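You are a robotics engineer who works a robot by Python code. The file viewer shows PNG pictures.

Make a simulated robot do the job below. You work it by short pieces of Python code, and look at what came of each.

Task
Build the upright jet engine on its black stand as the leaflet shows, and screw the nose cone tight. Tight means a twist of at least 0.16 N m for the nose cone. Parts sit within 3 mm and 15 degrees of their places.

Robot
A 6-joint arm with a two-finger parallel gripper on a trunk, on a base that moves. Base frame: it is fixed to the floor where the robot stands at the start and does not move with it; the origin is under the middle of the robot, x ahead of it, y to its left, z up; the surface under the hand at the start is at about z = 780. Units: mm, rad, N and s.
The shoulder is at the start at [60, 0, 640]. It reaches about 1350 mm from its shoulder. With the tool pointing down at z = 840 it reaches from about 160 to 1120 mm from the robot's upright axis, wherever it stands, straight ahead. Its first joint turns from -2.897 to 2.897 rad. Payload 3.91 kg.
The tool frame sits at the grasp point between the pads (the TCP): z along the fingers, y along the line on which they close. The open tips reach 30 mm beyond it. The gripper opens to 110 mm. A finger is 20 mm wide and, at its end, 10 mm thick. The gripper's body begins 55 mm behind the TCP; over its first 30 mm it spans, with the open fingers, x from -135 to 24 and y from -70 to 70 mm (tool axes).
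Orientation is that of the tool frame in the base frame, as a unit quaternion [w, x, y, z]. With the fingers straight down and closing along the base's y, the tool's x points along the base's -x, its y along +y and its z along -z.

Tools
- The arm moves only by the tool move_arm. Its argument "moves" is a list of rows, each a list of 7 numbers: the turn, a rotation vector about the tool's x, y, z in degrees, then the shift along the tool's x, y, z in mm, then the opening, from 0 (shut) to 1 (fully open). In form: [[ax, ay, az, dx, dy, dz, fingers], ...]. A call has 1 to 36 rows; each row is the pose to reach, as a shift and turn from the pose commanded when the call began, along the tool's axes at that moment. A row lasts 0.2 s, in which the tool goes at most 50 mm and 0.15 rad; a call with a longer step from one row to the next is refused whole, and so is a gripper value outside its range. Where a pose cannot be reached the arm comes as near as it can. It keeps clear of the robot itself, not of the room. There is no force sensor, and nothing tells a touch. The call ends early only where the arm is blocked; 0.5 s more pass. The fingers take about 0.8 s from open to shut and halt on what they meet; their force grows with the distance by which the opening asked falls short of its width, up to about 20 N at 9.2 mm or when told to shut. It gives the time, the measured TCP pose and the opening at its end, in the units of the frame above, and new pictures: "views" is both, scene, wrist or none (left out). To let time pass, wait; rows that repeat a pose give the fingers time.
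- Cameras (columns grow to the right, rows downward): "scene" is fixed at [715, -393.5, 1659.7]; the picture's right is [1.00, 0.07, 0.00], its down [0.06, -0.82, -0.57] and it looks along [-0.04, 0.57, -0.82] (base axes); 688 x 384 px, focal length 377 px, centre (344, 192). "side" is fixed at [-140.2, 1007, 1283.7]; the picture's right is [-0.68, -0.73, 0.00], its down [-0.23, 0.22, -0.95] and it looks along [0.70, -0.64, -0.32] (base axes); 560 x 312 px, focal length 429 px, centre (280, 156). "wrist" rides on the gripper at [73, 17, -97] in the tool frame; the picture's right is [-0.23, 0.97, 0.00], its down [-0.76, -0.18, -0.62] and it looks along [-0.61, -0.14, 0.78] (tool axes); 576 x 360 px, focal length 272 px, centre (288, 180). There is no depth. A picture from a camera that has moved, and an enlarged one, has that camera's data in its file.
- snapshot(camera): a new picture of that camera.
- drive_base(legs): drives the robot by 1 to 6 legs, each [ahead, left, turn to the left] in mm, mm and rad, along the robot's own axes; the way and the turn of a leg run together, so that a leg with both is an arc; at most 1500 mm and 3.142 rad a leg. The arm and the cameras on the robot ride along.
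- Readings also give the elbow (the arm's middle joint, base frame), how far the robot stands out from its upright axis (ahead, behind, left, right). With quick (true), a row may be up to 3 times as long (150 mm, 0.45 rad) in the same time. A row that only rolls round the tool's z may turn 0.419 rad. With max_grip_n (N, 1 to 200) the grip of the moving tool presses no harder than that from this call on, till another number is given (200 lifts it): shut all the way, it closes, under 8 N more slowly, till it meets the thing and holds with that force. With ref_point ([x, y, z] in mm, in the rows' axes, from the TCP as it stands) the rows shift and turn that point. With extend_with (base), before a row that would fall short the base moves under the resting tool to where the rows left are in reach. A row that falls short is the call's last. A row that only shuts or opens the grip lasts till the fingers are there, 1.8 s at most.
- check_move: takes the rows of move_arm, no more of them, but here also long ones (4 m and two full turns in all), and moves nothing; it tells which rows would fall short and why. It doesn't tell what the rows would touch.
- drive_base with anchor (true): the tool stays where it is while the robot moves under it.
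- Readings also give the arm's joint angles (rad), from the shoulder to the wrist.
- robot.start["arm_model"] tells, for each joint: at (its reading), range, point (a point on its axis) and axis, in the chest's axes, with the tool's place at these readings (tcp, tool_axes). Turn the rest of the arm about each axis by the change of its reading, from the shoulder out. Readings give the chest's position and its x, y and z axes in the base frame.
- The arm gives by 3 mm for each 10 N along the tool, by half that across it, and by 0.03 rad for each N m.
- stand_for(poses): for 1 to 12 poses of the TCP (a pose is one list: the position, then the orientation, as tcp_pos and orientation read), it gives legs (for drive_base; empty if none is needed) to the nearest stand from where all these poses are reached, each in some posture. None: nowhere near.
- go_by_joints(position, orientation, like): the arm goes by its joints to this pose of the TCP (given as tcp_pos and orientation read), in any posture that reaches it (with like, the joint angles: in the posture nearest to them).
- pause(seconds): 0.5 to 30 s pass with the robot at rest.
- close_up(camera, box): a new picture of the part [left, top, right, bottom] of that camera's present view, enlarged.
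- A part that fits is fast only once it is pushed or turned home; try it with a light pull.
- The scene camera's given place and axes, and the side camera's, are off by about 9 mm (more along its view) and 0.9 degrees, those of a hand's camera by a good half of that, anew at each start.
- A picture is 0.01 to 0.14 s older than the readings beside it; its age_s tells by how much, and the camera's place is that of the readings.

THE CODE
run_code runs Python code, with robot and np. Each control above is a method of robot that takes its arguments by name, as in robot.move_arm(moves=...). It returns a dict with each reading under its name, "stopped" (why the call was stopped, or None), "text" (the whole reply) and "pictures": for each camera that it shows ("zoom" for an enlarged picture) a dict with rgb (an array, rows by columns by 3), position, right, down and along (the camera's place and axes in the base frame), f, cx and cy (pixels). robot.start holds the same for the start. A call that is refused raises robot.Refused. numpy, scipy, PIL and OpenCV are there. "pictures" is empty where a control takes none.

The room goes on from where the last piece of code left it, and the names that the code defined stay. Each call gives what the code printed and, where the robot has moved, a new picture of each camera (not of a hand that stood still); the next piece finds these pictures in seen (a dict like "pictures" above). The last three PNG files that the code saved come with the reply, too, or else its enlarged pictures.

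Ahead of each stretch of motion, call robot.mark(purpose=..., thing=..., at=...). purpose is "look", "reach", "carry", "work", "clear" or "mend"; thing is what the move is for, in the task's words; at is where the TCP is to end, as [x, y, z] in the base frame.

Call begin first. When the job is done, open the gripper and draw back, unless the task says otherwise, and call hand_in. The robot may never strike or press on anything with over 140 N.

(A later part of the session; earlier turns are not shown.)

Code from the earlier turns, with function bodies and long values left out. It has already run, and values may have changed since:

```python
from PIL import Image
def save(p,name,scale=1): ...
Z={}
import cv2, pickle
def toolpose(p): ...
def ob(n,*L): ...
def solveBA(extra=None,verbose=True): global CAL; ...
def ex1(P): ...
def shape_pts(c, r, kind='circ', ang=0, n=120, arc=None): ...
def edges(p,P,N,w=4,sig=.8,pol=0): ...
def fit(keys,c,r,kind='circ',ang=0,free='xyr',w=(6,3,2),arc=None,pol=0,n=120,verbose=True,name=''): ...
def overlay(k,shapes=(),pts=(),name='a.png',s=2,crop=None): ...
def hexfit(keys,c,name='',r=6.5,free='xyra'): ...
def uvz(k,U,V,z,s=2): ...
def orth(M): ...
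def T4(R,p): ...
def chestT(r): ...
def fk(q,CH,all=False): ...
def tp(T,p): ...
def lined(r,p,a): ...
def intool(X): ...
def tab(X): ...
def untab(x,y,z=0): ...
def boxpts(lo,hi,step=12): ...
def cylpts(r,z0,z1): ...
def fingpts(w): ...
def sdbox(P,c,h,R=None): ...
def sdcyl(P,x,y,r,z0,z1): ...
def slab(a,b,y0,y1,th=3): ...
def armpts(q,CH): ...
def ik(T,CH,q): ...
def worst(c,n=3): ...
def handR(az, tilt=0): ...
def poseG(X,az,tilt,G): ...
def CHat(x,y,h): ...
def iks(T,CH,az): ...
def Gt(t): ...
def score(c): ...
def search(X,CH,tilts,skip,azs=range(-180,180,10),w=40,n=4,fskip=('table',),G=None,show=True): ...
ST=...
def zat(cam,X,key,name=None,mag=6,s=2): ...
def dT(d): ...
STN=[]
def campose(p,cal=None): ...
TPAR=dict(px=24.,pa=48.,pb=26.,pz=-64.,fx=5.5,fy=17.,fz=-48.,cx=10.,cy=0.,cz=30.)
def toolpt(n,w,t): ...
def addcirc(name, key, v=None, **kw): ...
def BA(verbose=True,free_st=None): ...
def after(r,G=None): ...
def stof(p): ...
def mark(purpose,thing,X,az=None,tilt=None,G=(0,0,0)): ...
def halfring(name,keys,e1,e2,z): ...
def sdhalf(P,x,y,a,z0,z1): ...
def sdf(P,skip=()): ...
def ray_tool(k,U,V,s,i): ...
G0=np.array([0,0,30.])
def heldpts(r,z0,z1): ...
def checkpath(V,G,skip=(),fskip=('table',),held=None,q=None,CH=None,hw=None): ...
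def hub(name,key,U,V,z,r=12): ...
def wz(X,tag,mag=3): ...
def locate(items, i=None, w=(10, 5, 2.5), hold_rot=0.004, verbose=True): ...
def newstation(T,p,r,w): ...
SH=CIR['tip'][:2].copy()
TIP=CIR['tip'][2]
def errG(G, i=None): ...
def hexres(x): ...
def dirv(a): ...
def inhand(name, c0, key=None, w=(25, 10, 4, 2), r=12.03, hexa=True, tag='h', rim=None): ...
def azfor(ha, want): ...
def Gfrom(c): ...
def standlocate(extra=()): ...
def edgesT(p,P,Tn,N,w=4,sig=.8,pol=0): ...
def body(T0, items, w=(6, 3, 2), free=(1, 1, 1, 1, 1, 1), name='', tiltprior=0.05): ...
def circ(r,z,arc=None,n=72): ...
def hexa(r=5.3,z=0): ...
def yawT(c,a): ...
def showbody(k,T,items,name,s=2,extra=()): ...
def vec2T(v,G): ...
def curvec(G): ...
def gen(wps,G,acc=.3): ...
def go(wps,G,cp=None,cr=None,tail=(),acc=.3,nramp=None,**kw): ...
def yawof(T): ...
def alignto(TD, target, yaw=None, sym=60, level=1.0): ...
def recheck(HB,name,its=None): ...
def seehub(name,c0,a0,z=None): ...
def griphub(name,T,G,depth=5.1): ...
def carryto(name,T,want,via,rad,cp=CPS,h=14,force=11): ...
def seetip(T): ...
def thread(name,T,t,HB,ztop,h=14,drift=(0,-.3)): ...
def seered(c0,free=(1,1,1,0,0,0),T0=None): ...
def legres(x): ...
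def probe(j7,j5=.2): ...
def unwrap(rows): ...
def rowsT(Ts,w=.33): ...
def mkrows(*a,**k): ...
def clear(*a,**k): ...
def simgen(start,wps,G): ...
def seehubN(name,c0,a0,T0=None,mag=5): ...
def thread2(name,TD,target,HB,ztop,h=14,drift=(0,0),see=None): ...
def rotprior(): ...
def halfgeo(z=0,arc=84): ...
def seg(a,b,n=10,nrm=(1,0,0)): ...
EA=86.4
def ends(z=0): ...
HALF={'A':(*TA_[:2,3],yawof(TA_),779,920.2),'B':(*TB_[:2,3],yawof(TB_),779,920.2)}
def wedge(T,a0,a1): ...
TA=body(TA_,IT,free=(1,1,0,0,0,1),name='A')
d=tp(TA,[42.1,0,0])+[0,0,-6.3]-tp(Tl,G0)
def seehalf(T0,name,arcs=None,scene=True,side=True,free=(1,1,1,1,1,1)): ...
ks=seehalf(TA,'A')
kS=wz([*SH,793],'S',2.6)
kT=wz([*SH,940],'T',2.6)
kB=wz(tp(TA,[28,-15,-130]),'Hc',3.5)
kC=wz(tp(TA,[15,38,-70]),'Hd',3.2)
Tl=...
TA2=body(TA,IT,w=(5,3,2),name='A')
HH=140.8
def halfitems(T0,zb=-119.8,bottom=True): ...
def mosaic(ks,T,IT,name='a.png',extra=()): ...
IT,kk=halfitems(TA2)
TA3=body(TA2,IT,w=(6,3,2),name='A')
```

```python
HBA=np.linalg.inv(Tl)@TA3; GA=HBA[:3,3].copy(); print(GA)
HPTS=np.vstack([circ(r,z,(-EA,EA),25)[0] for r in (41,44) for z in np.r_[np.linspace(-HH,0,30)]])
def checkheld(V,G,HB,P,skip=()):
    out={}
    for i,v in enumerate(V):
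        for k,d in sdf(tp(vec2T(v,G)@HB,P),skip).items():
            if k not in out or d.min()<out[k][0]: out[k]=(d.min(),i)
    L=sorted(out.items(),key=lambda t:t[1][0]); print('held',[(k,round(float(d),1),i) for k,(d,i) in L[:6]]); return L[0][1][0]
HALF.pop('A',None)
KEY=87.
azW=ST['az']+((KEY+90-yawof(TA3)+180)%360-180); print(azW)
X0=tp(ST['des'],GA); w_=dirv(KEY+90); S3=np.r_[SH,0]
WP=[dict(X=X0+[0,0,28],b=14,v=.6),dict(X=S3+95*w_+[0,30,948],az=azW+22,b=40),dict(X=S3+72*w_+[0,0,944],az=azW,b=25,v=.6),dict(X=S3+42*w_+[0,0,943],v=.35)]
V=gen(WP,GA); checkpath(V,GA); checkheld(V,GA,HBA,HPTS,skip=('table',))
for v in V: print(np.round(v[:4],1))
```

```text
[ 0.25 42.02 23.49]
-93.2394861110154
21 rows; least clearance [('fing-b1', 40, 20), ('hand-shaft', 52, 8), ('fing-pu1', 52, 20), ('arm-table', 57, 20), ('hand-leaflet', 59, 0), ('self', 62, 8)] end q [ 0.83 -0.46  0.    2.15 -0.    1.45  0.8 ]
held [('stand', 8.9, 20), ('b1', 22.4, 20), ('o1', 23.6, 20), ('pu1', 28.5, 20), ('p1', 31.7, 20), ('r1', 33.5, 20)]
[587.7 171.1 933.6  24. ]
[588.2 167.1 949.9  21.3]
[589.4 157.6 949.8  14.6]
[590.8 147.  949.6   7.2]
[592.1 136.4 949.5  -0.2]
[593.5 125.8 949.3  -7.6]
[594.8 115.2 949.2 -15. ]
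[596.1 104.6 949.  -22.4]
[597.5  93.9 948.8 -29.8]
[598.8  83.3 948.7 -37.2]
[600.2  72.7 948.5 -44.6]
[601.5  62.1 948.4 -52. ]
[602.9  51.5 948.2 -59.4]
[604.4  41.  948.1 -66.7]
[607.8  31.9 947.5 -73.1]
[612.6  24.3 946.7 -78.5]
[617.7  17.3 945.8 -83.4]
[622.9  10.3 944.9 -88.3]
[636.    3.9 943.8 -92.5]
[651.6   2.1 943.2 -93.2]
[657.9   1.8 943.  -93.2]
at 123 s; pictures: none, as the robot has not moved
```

```python
mark('carry','first casing half',WP[-1]['X'],az=azW,G=GA)
go(WP,GA,cp=(-2.3,1.5,1.0),nramp=10)
rotprior(); T0=STN[ST['i']]['T']@HBA
save(ST['p'],'w.png',2)
def halfitems2(T0): return halfitems(T0,-119.0)
IT,kk=halfitems2(T0); T1=body(T0,IT,w=(10,6,3,2),name='A'); mosaic(kk,T1,IT); print('bottom moved',tp(T1,[0,0,-HH])-tp(T0,[0,0,-HH]),'top',T1[:3,3]-T0[:3,3])
zat('scene',[680,0,860],'sA',mag=4.5); overlay('sA',[tp(T1,g[0]) for g in halfgeo(0)+ends(0)+halfgeo(-140.8)],name='c.png')
```

```text
station 56 t 128.2 stopped None tcp [616.9, 3.8, 964.7] grip 3.3 q [ 0.84 -0.46  0.    2.15  0.01  1.45  0.79]
   cam - des [ 1.19  1.49 -1.21] [ 0.25 -0.28  0.07]   rd - des [ 0.93 -0.09 -1.79] [ 0.32 -0.17  0.16]
A at [658.03   1.91 943.13] axis (deg) [-0.12 -0.48] yaw 176.78 [('Hb_56', 37, 40), ('Ha_56', 15, 16), ('Ha_56', 16, 16), ('Hb_56', 8, 8), ('Ha_56', 8, 8), ('Hc_56', 24, 24), ('Hd_56', 16, 16), ('Hd_56', 14, 16), ('Hc_56', 16, 16), ('Hd_56', 11, 12), ('Hc_56', 23, 24), ('Hd_56', 20, 20)]
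bottom moved [-0.08  0.05 -0.02] top [-0.01 -0.05 -0.02]
at 128 s; pictures: scene, wrist, side, w.png, a.png, c.png
```

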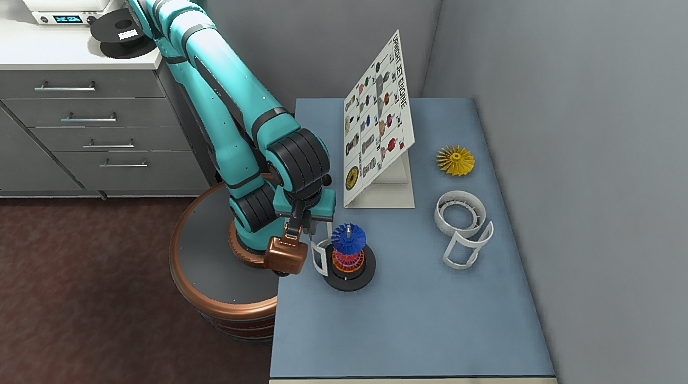

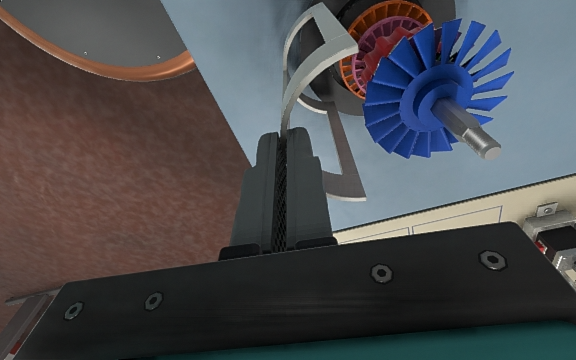

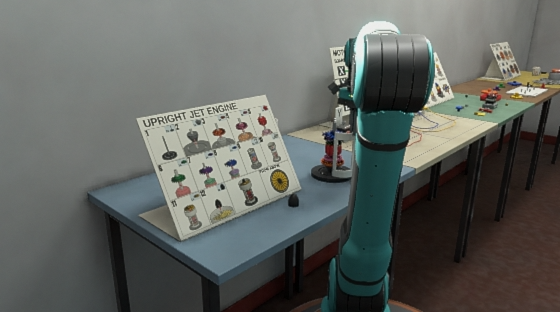

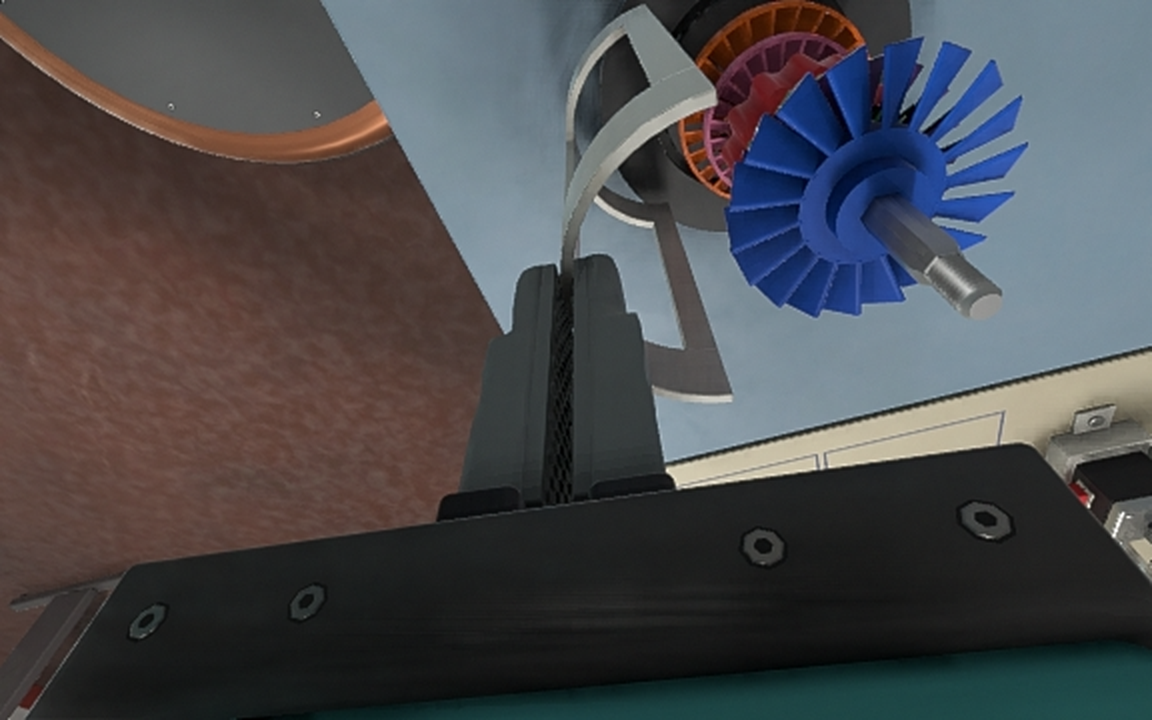

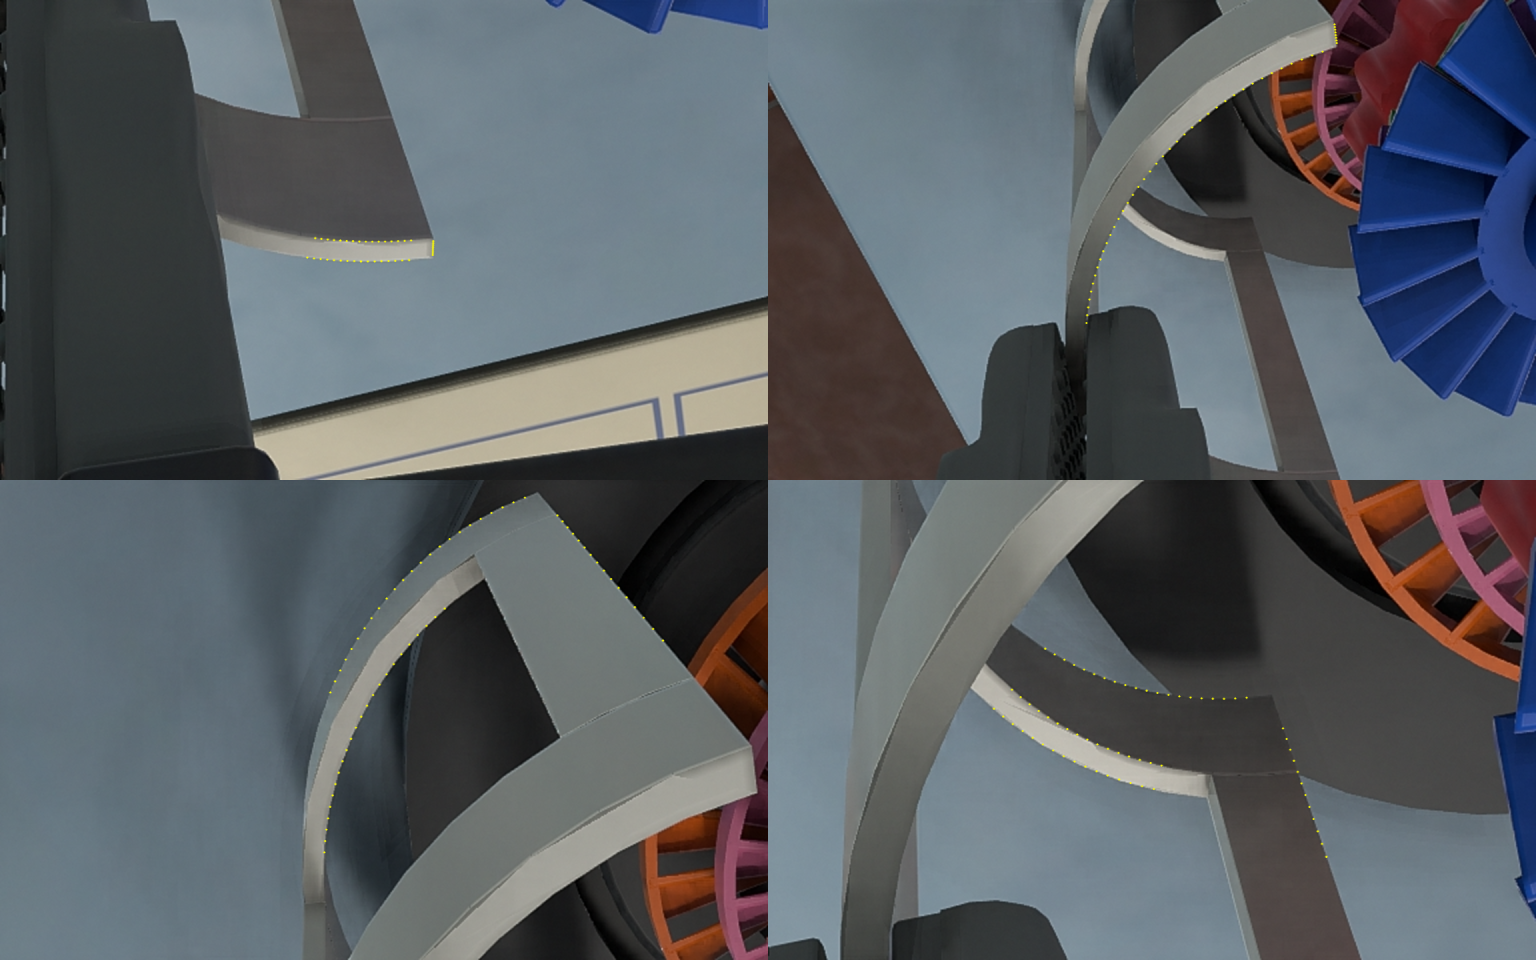

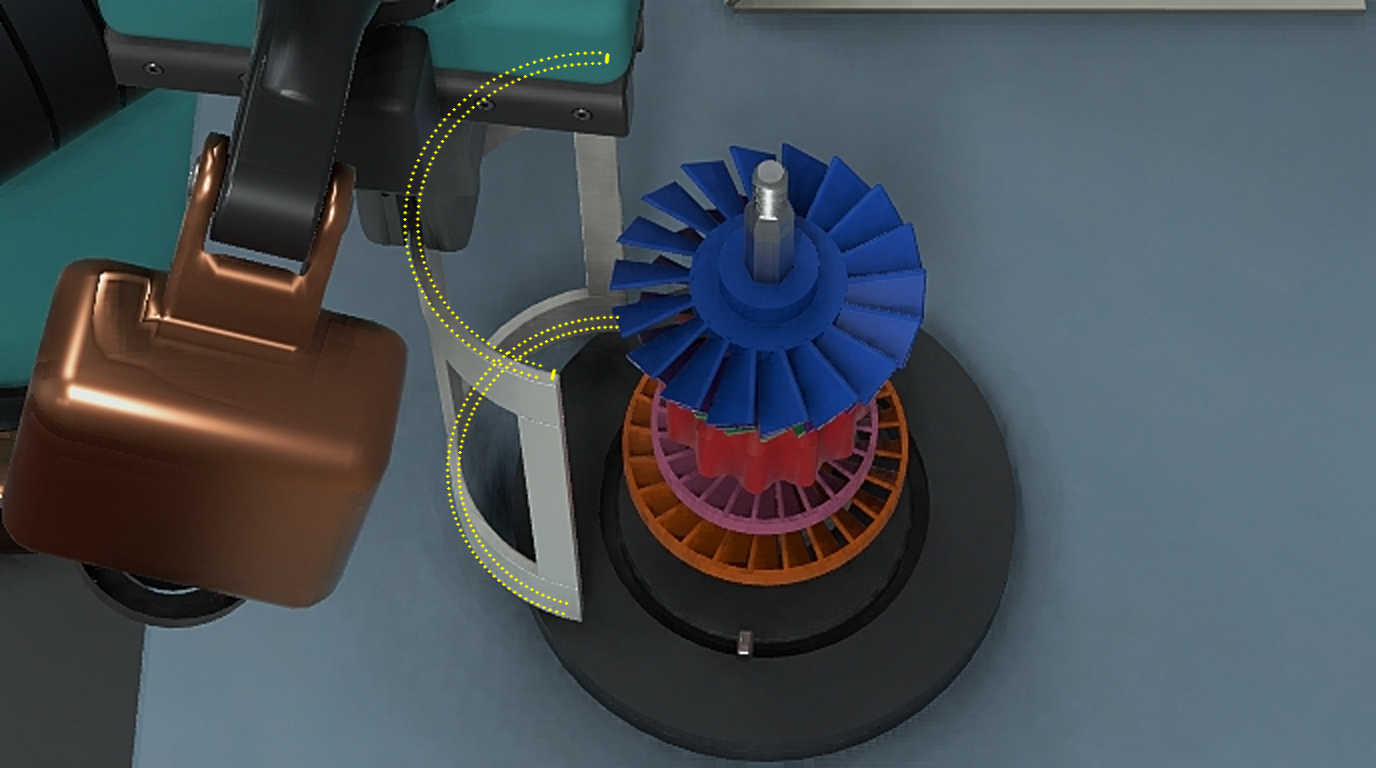

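```python
kT=wz([*SH,TIP],'T',6); kU=wz([*SH,925],'U',4); kS=wz([SH[0]-10,SH[1],800],'S',2.6)
LI=[(kT,[*SH,TIP],2.95,None,.5),(kU,[*SH,927.3],12,(0,240),.4),(kS,[*SH,793.25],68,(125,160),.7),(kS,[*SH,793.25],68,(225,262),.7),(kS,[*SH,829.3],37.1,(40,200),.7),(kS,[*SH,793.25],68,(0,20),.3)]
HB=np.linalg.inv(STN[ST['i']]['T'])@T1
Tl=locate(LI,hold_rot=.004,w=(14,8,4,2)); T1=Tl@HB
def rings(k,LI,name):
    overlay(k,[shape_pts(c,r,'circ',0,40,arc)[0] for kk,c,r,arc,wt in LI if kk==k],name=name)
rings(kS,LI,'a.png'); rings(kT,LI,'b.png')
print('top',T1[:3,3],'bottom',tp(T1,[0,0,-HH]),'axis',np.degrees(T1[:2,2]),yawof(T1))
IS=[('sA',circ(44,-HH,(30,84),30),1),('sA',circ(41,0,(55,84),20),1),('sA',ends(0)[0],1),('sA',seg(44*dirv(EA)+[0,0,-138],44*dirv(EA)+[0,0,-5],20,dirv(EA+90)),1),('sA',circ(44,-119,(-66,-30),20),1)]
T2=body(T1,IS,w=(5,3,2),free=(1,1,0,0,0,0),name='scene'); showbody('sA',T1,IS,'c.png')
```

```text
located 56 true-des [ 1.28 -1.07 -1.92] [ 0.32 -0.34  0.11] true-cmd [ 3.58 -2.57 -2.92]
  inliers [('T_56', 65), ('U_56', 15), ('S_56', 3), ('S_56', 51), ('S_56', 33), ('S_56', 46)]
top [659.36   0.84 941.29] bottom [659.93   2.11 800.5 ] axis [-0.23 -0.52] 176.76741870025435
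scene at [659.1    1.39 941.29] axis (deg) [-0.23 -0.52] yaw 176.77 [('sA', 30, 30), ('sA', 18, 20), ('sA', 4, 8), ('sA', 19, 20), ('sA', 20, 20)]
at 128 s; pictures: a.png, b.png, c.png
```

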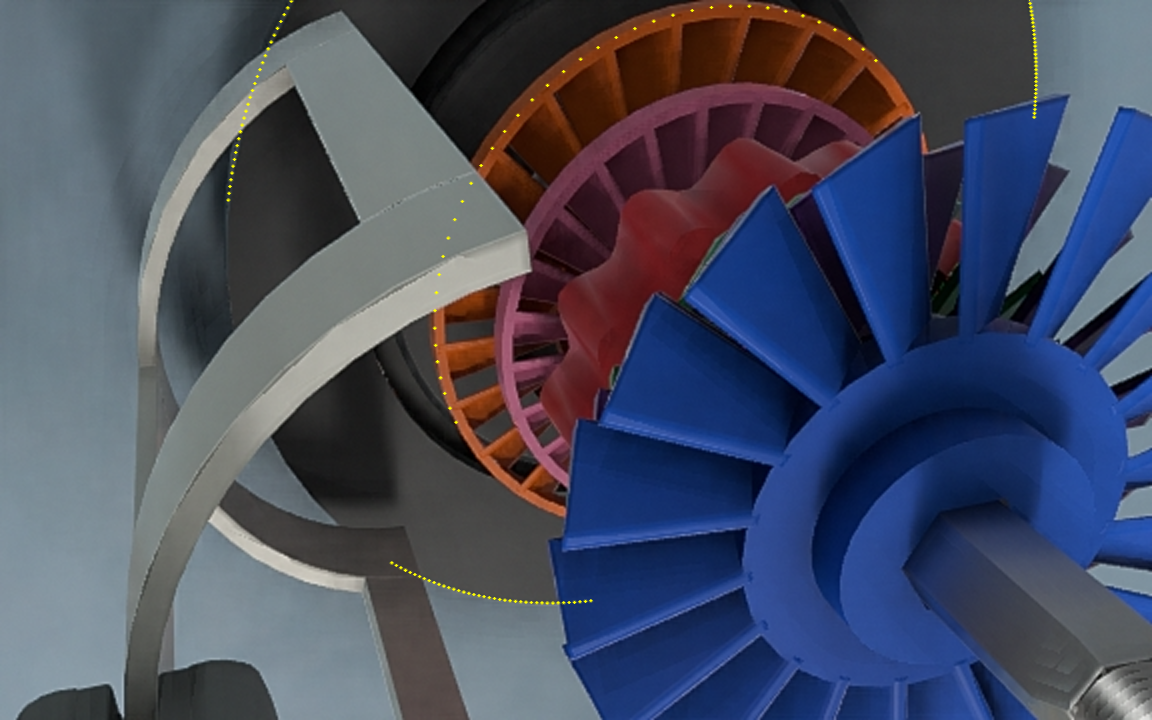

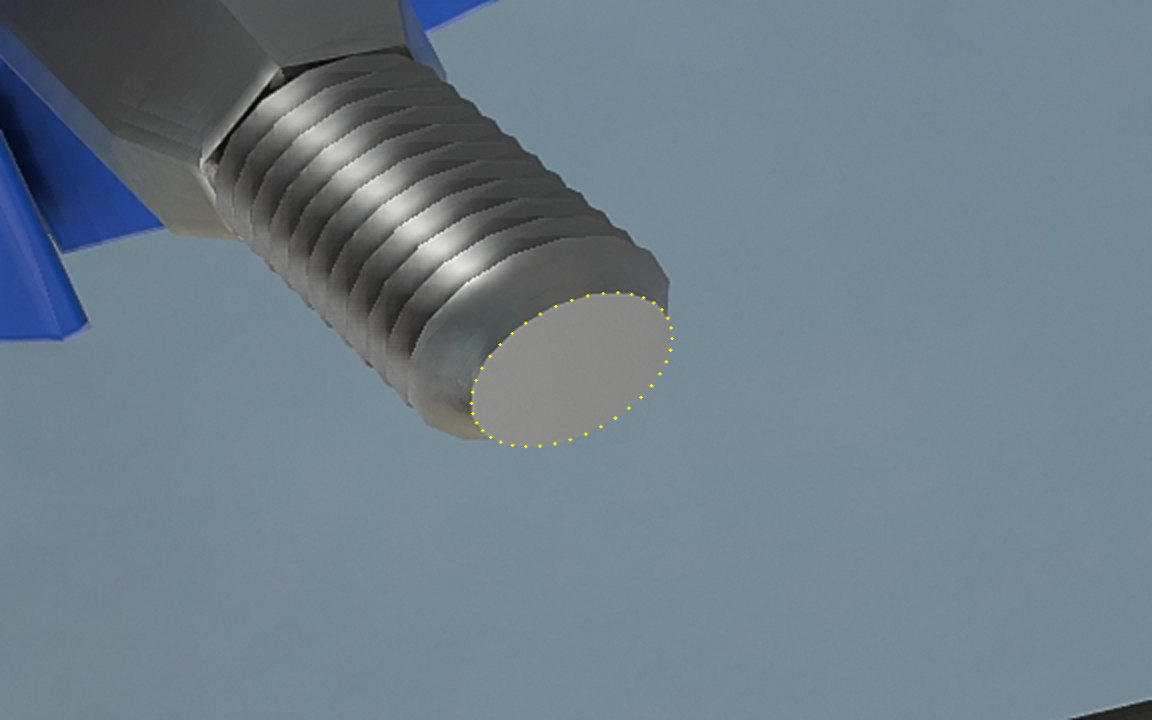

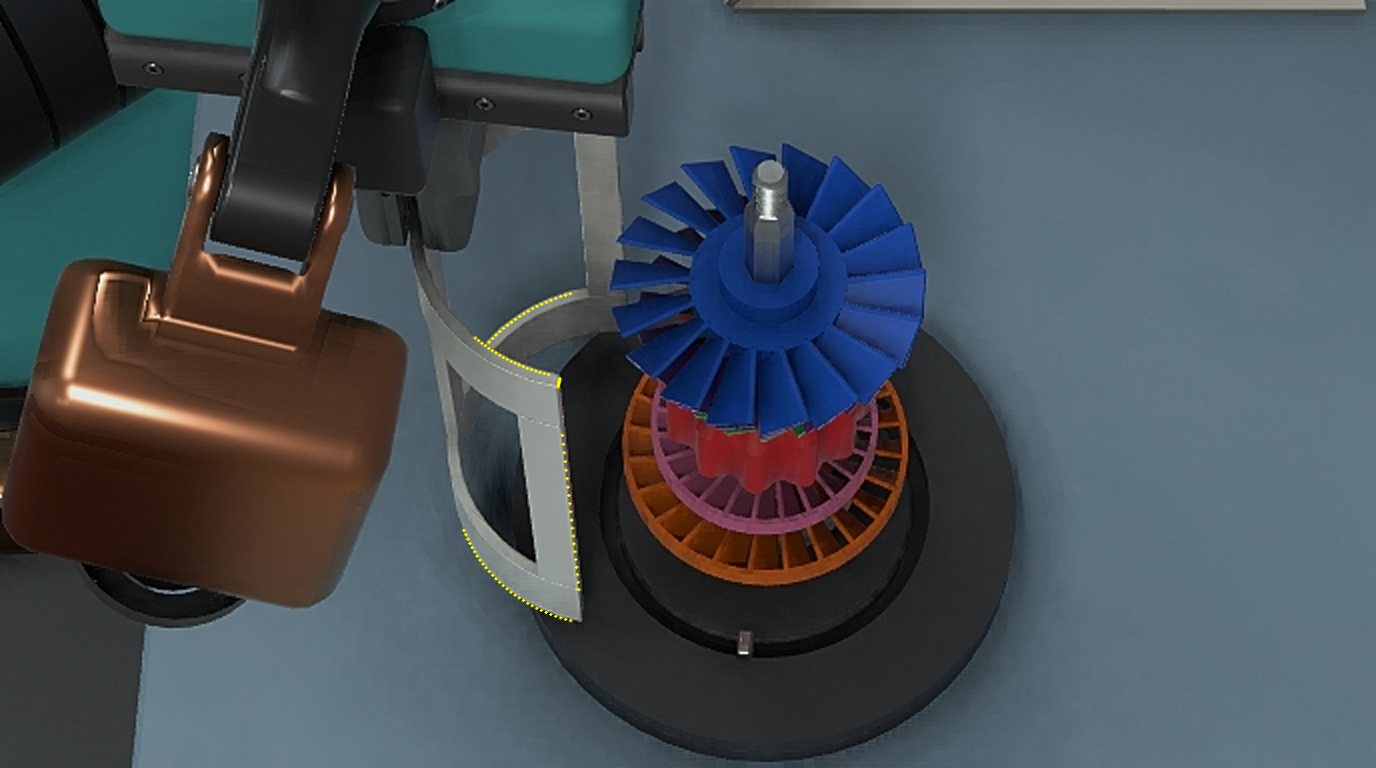

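```python
zat('scene',np.r_[SH,796]+42*dirv(267),'sK',mag=12)
S4=T4(np.eye(3),[*SH,0])
def keybox(a,z,hw=2): 
    u=dirv(a); v=dirv(a+90); c=np.r_[SH,z]
    return np.vstack([c+r*u+s*hw*v for r in np.linspace(39.7,44.7,8) for s in (1,-1)])
overlay('sK',[tp(S4,circ(44.7,793.25,n=200)[0]),tp(S4,circ(39.7,793.25,n=200)[0]),keybox(267,793.25),keybox(267,798,1)],name='a.png')
def alignhalf(T,target,yaw,level=1.):
    B=T@T4(np.eye(3),[0,0,-HH]); return alignto(B,target,yaw,360,level)
T1[:2,3]+=[-.1,.25]
GB,w1=alignhalf(T1,[*SH,799.6],KEY+90); print(w1)
V=gen([w1|dict(v=.25)],GB); checkpath(V,GB)
mark('carry','first casing half',w1['X'],az=w1['az'],G=GB)
go([w1|dict(v=.25)],GB)
rotprior(); save(ST['p'],'w.png',2)
zat('scene',[690,0,860],'sA',mag=4.5); save(Z['sA'],'c.png',2)
```

```text
shift [40.05 -2.8  -0.9 ] yaw 0.23 level [-0.52  0.23]
{'X': array([697.62,  -0.37, 801.28]), 'az': np.float64(-93.00690481126975), 'rx': np.float64(-0.5167500377553957), 'ry': np.float64(0.23047857211767517)}
4 rows; least clearance [('fing-b1', 16, 3), ('fing-shaft', 22, 3), ('fing-b2', 23, 3), ('fing-pu1', 30, 3), ('fing-pu2', 31, 3), ('fing-gr2', 42, 3)] end q [ 0.74 -0.41  0.    2.12 -0.01  1.43  0.88]
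station 57 t 130.0 stopped None tcp [656.8, 2.4, 965.3] grip 3.3 q [ 0.75 -0.41  0.    2.12 -0.    1.42  0.88]
   cam - des [ 0.18  1.66 -2.22] [ 0.19 -0.48 -0.04]   rd - des [ 0.12  0.   -0.44] [ 0.11 -0.46  0.01]
at 130 s; pictures: scene, wrist, side, a.png, w.png, c.png
```

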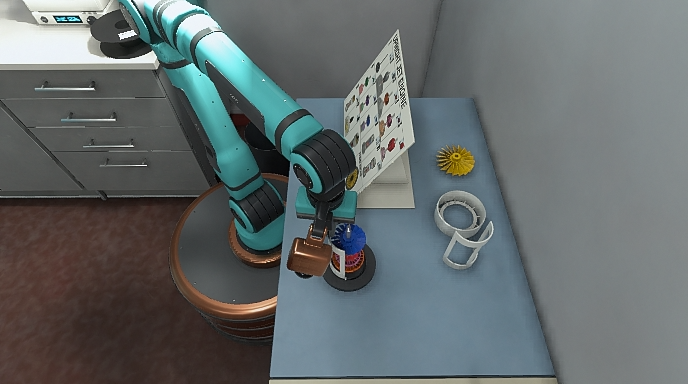

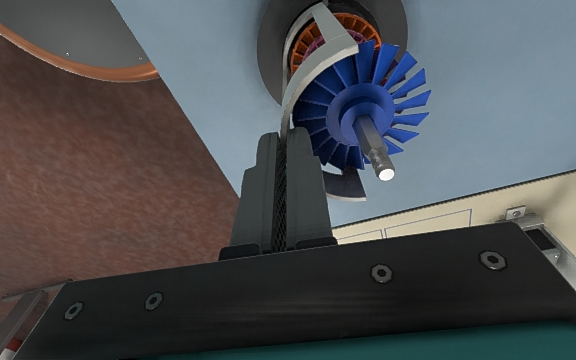

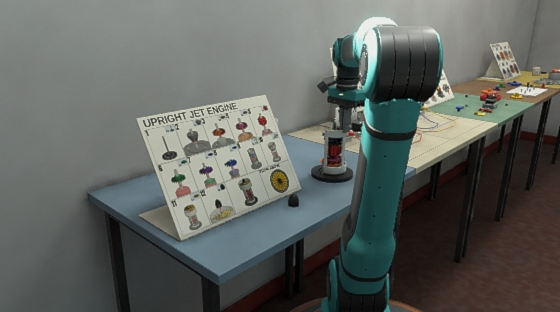

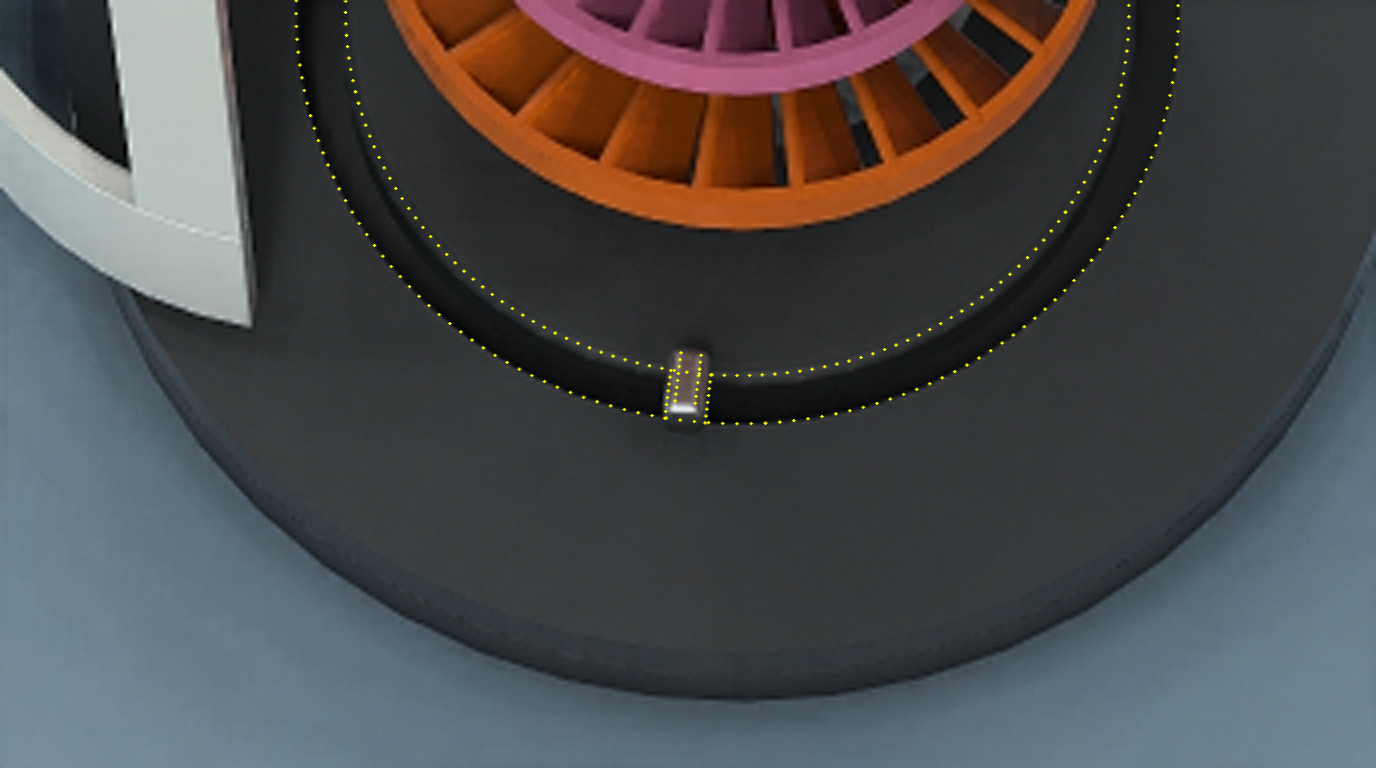

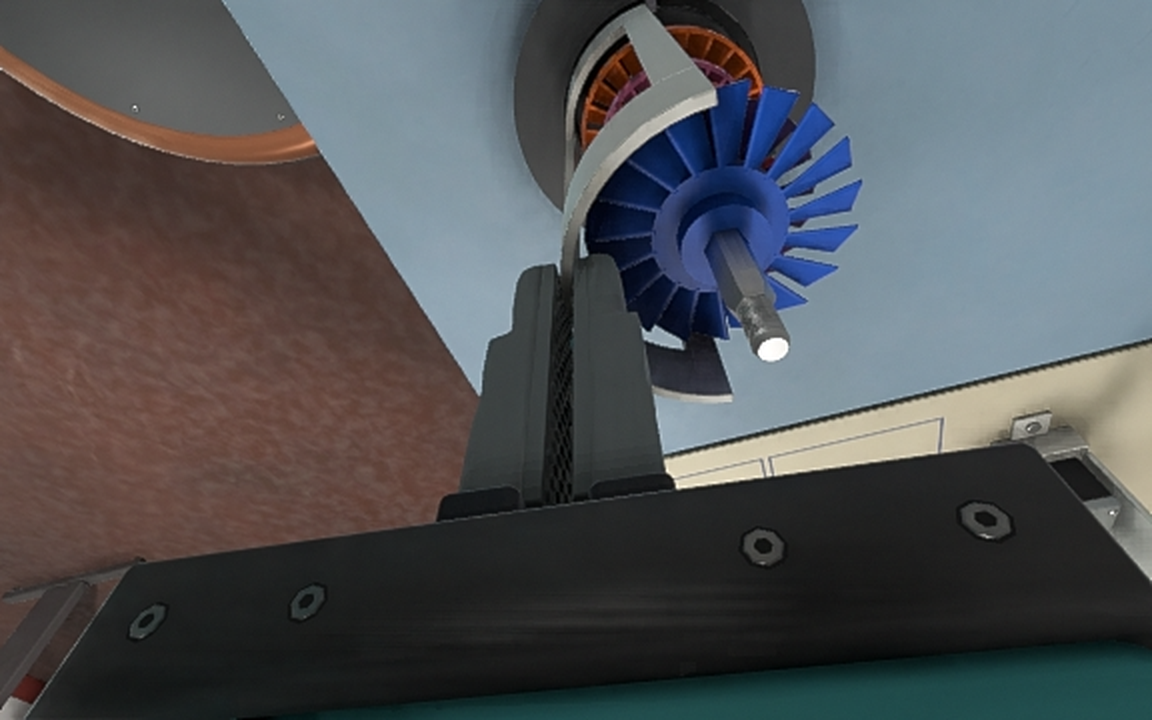

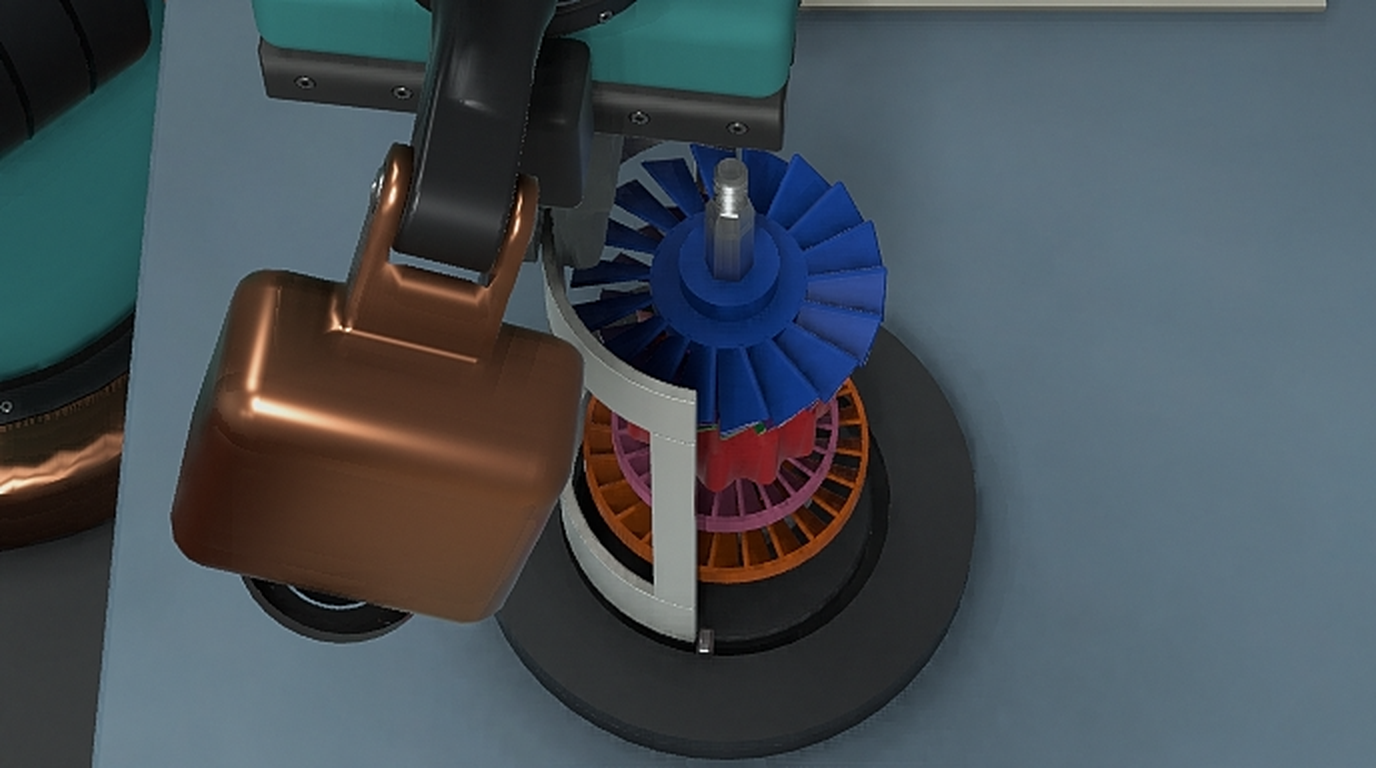

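```python
def seeplaced(HB,LIf,ISf,sides=None,name='A',w=(14,8,4,2)):
    rotprior(); T0=STN[ST['i']]['T']@HB
    IT,kk=halfitems2(T0); IT=[it for it in IT if it[0]!=kk[3]]
    T1=body(T0,IT,w=(6,3,2),name='in hand'); print('moved in grip: bottom',tp(T1,[0,0,-HH])-tp(T0,[0,0,-HH]),'top',T1[:3,3]-T0[:3,3])
    HB=np.linalg.inv(STN[ST['i']]['T'])@T1
    LI=LIf(); Tl=locate(LI,hold_rot=.004,w=w); T1=Tl@HB
    print('top',T1[:3,3]-[*SH,0],'bottom',tp(T1,[0,0,-HH])-[*SH,0],'axis',np.degrees(T1[:2,2]),yawof(T1))
    return T1,HB,LI
def LIw():
    kT=wz([*SH,TIP],'T',6); kU=wz([*SH,925],'U',5); kS=wz([SH[0],SH[1],800],'S',3)
    return [(kT,[*SH,TIP],2.95,None,.5),(kU,[*SH,927.3],12,(100,240),.3),(kS,[*SH,793.25],68,(135,225),1),(kS,[*SH,793.25],68,(-5,35),.7)]
T1,HB1,LI=seeplaced(HB,LIw,None)
kS=LI[2][0]
overlay(kS,[shape_pts(c,r,'circ',0,40,arc)[0] for kk,c,r,arc,wt in LI if kk==kS]+[tp(T1,g[0]) for g in halfgeo(-HH)+ends(-HH)]+[keybox(87,798,1)],name='a.png')
zat('scene',np.r_[SH,800]+35*dirv(240),'sK',mag=10)
overlay('sK',[tp(S4,circ(44.7,793.25,n=200)[0])]+[tp(T1,g[0]) for g in halfgeo(-HH)+ends(-HH)],name='b.png')
zat('side',np.r_[SH,830],'dK',mag=7)
overlay('dK',[tp(S4,circ(44.7,793.25,n=200)[0]),keybox(87,798,1)]+[tp(T1,g[0]) for g in halfgeo(-HH)+ends(-HH)],name='c.png')
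```

```text
in hand at [698.73   0.17 942.36] axis (deg) [-0.17  0.13] yaw 176.87 [('Hb_57', 37, 40), ('Ha_57', 16, 16), ('Ha_57', 16, 16), ('Hb_57', 8, 8), ('Ha_57', 7, 8), ('Hc_57', 22, 24), ('Hc_57', 16, 16), ('Hc_57', 24, 24)]
moved in grip: bottom [ 0.07  0.04 -0.05] top [-0.02 -0.05 -0.05]
located 57 true-des [ 1.03 -0.92 -1.5 ] [ 0.19 -0.38 -0.02] true-cmd [ 3.33 -2.42 -2.5 ]
  inliers [('T_57', 61), ('U_57', 55), ('S_57', 60), ('S_57', 48)]
top [ -0.16  -0.3  940.79] bottom [  0.03  -0.53 799.99] axis [-0.08  0.1 ] 176.86922333697203
at 130 s; pictures: a.png, b.png, c.png
```

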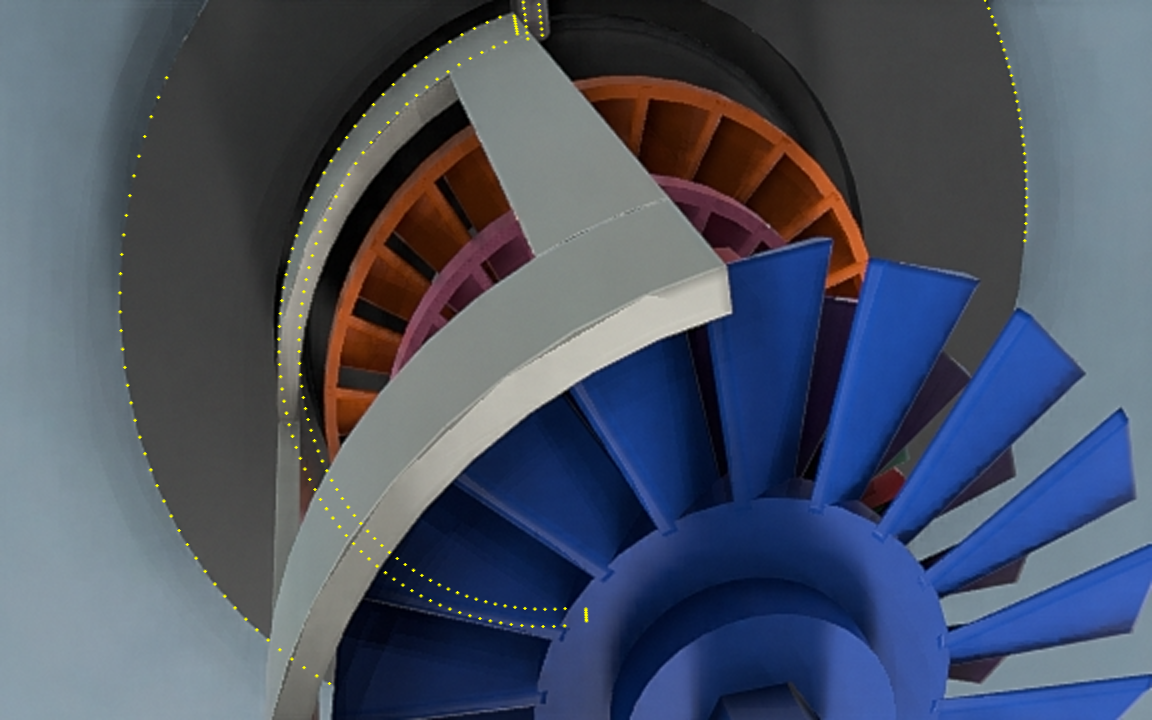

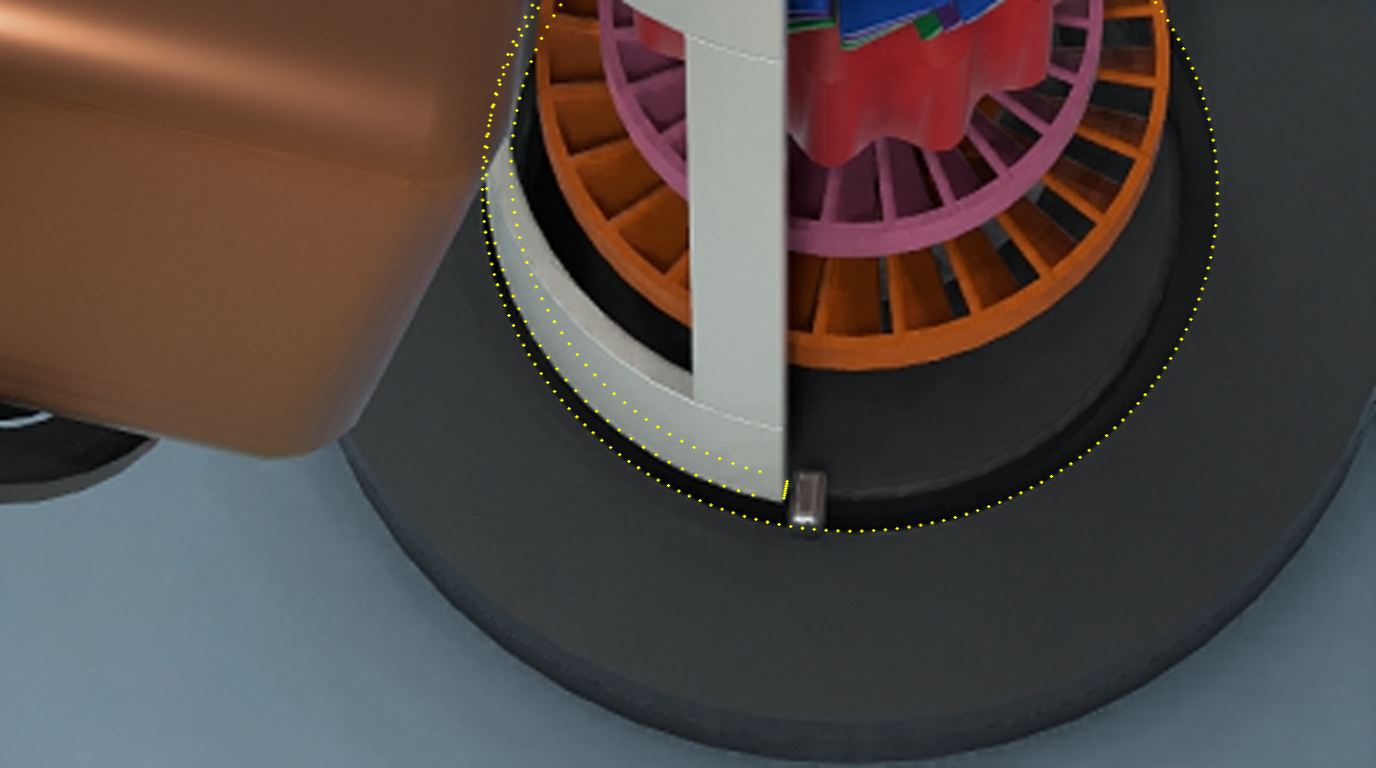

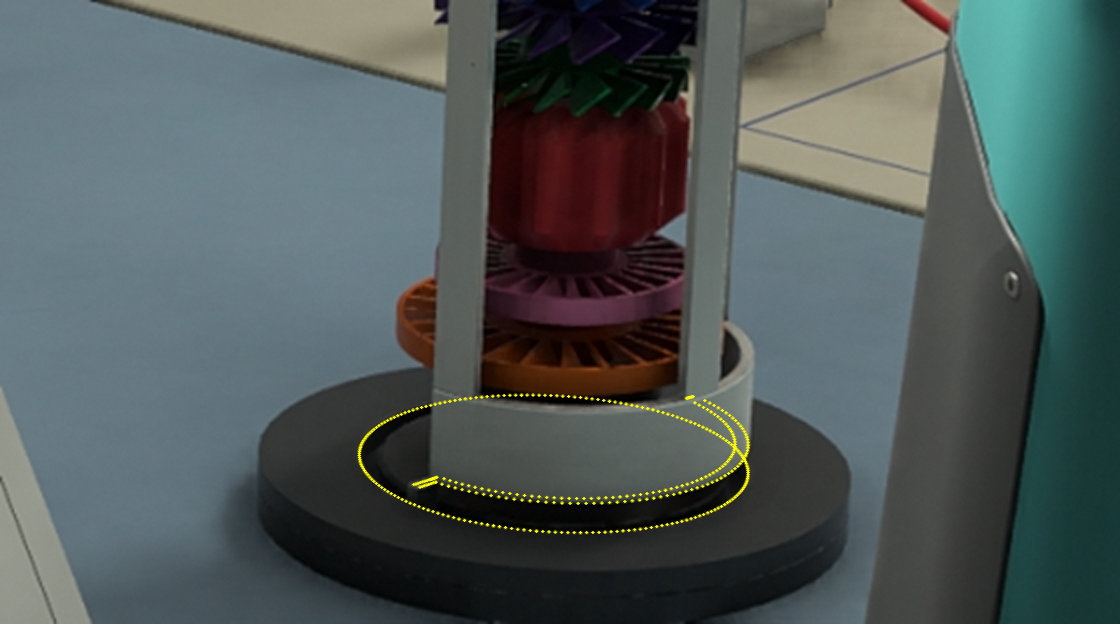

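```python
HB=HB1
GB,w1=alignhalf(T1,[*SH,798.8],KEY+90,level=.7); dzb=w1['X'][2]-798.8
mark('carry','first casing half',np.r_[w1['X'][:2],787.3+dzb],az=w1['az'],G=GB)
go([w1|dict(v=.05,b=1),dict(X=np.r_[w1['X'][:2],790.3+dzb],v=.08)],GB)
def LIw2():
    kT=wz([*SH,TIP],'T',6); kU=wz([*SH,925],'U',5); kS=wz([SH[0],SH[1],800],'S',3)
    return [(kT,[*SH,TIP],2.95,None,.5),(kU,[*SH,927.3],12,(100,240),.3),(kS,[*SH,793.25],68,(140,225),1),(kS,[*SH,793.25],68,(-5,30),.7)]
def halfitems2(T0): return halfitems(T0,-119.0,bottom=False)
T1,HB1,LI=seeplaced(HB,LIw2,None)
def looks(T1):
    zat('scene',np.r_[SH,800]+35*dirv(250),'sK',mag=10)
    overlay('sK',[tp(T1,g[0]) for g in halfgeo(-119)],name='b.png')
    zat('side',np.r_[SH,830],'dK',mag=7)
    overlay('dK',[tp(T1,g[0]) for g in halfgeo(-119)],name='c.png')
looks(T1)
```

```text
shift [-0.03  0.53 -1.19] yaw 0.13 level [-0.45  0.28]
station 58 t 131.3 stopped None tcp [656.3, 3.2, 956.5] grip 3.3 q [ 0.75 -0.41  0.    2.14 -0.    1.41  0.88]
   cam - des [ 0.64  1.26 -0.21] [ 0.09 -0.48 -0.19]   rd - des [-0.5   0.55  0.41] [ 0.04 -0.52 -0.12]
in hand at [698.85   0.41 932.68] axis (deg) [-0.15  0.18] yaw 176.87 [('Hb_58', 36, 40), ('Ha_58', 16, 16), ('Ha_58', 16, 16), ('Hb_58', 8, 8), ('Ha_58', 8, 8), ('Hc_58', 24, 24), ('Hc_58', 16, 16)]
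moved in grip: bottom [ 0.02 -0.08 -0.02] top [ 0.01  0.   -0.02]
located 58 true-des [-0.11 -0.22 -0.83] [ 0.09 -0.44 -0.16] true-cmd [ 2.19 -1.72 -1.83]
  inliers [('T_58', 62), ('U_58', 50), ('S_58', 60), ('S_58', 58)]
top [ -1.17   0.64 931.8 ] bottom [ -0.96   0.27 791.  ] axis [-0.09  0.15] 176.87034605048225
at 131 s; pictures: scene, wrist, side, b.png, c.png
```

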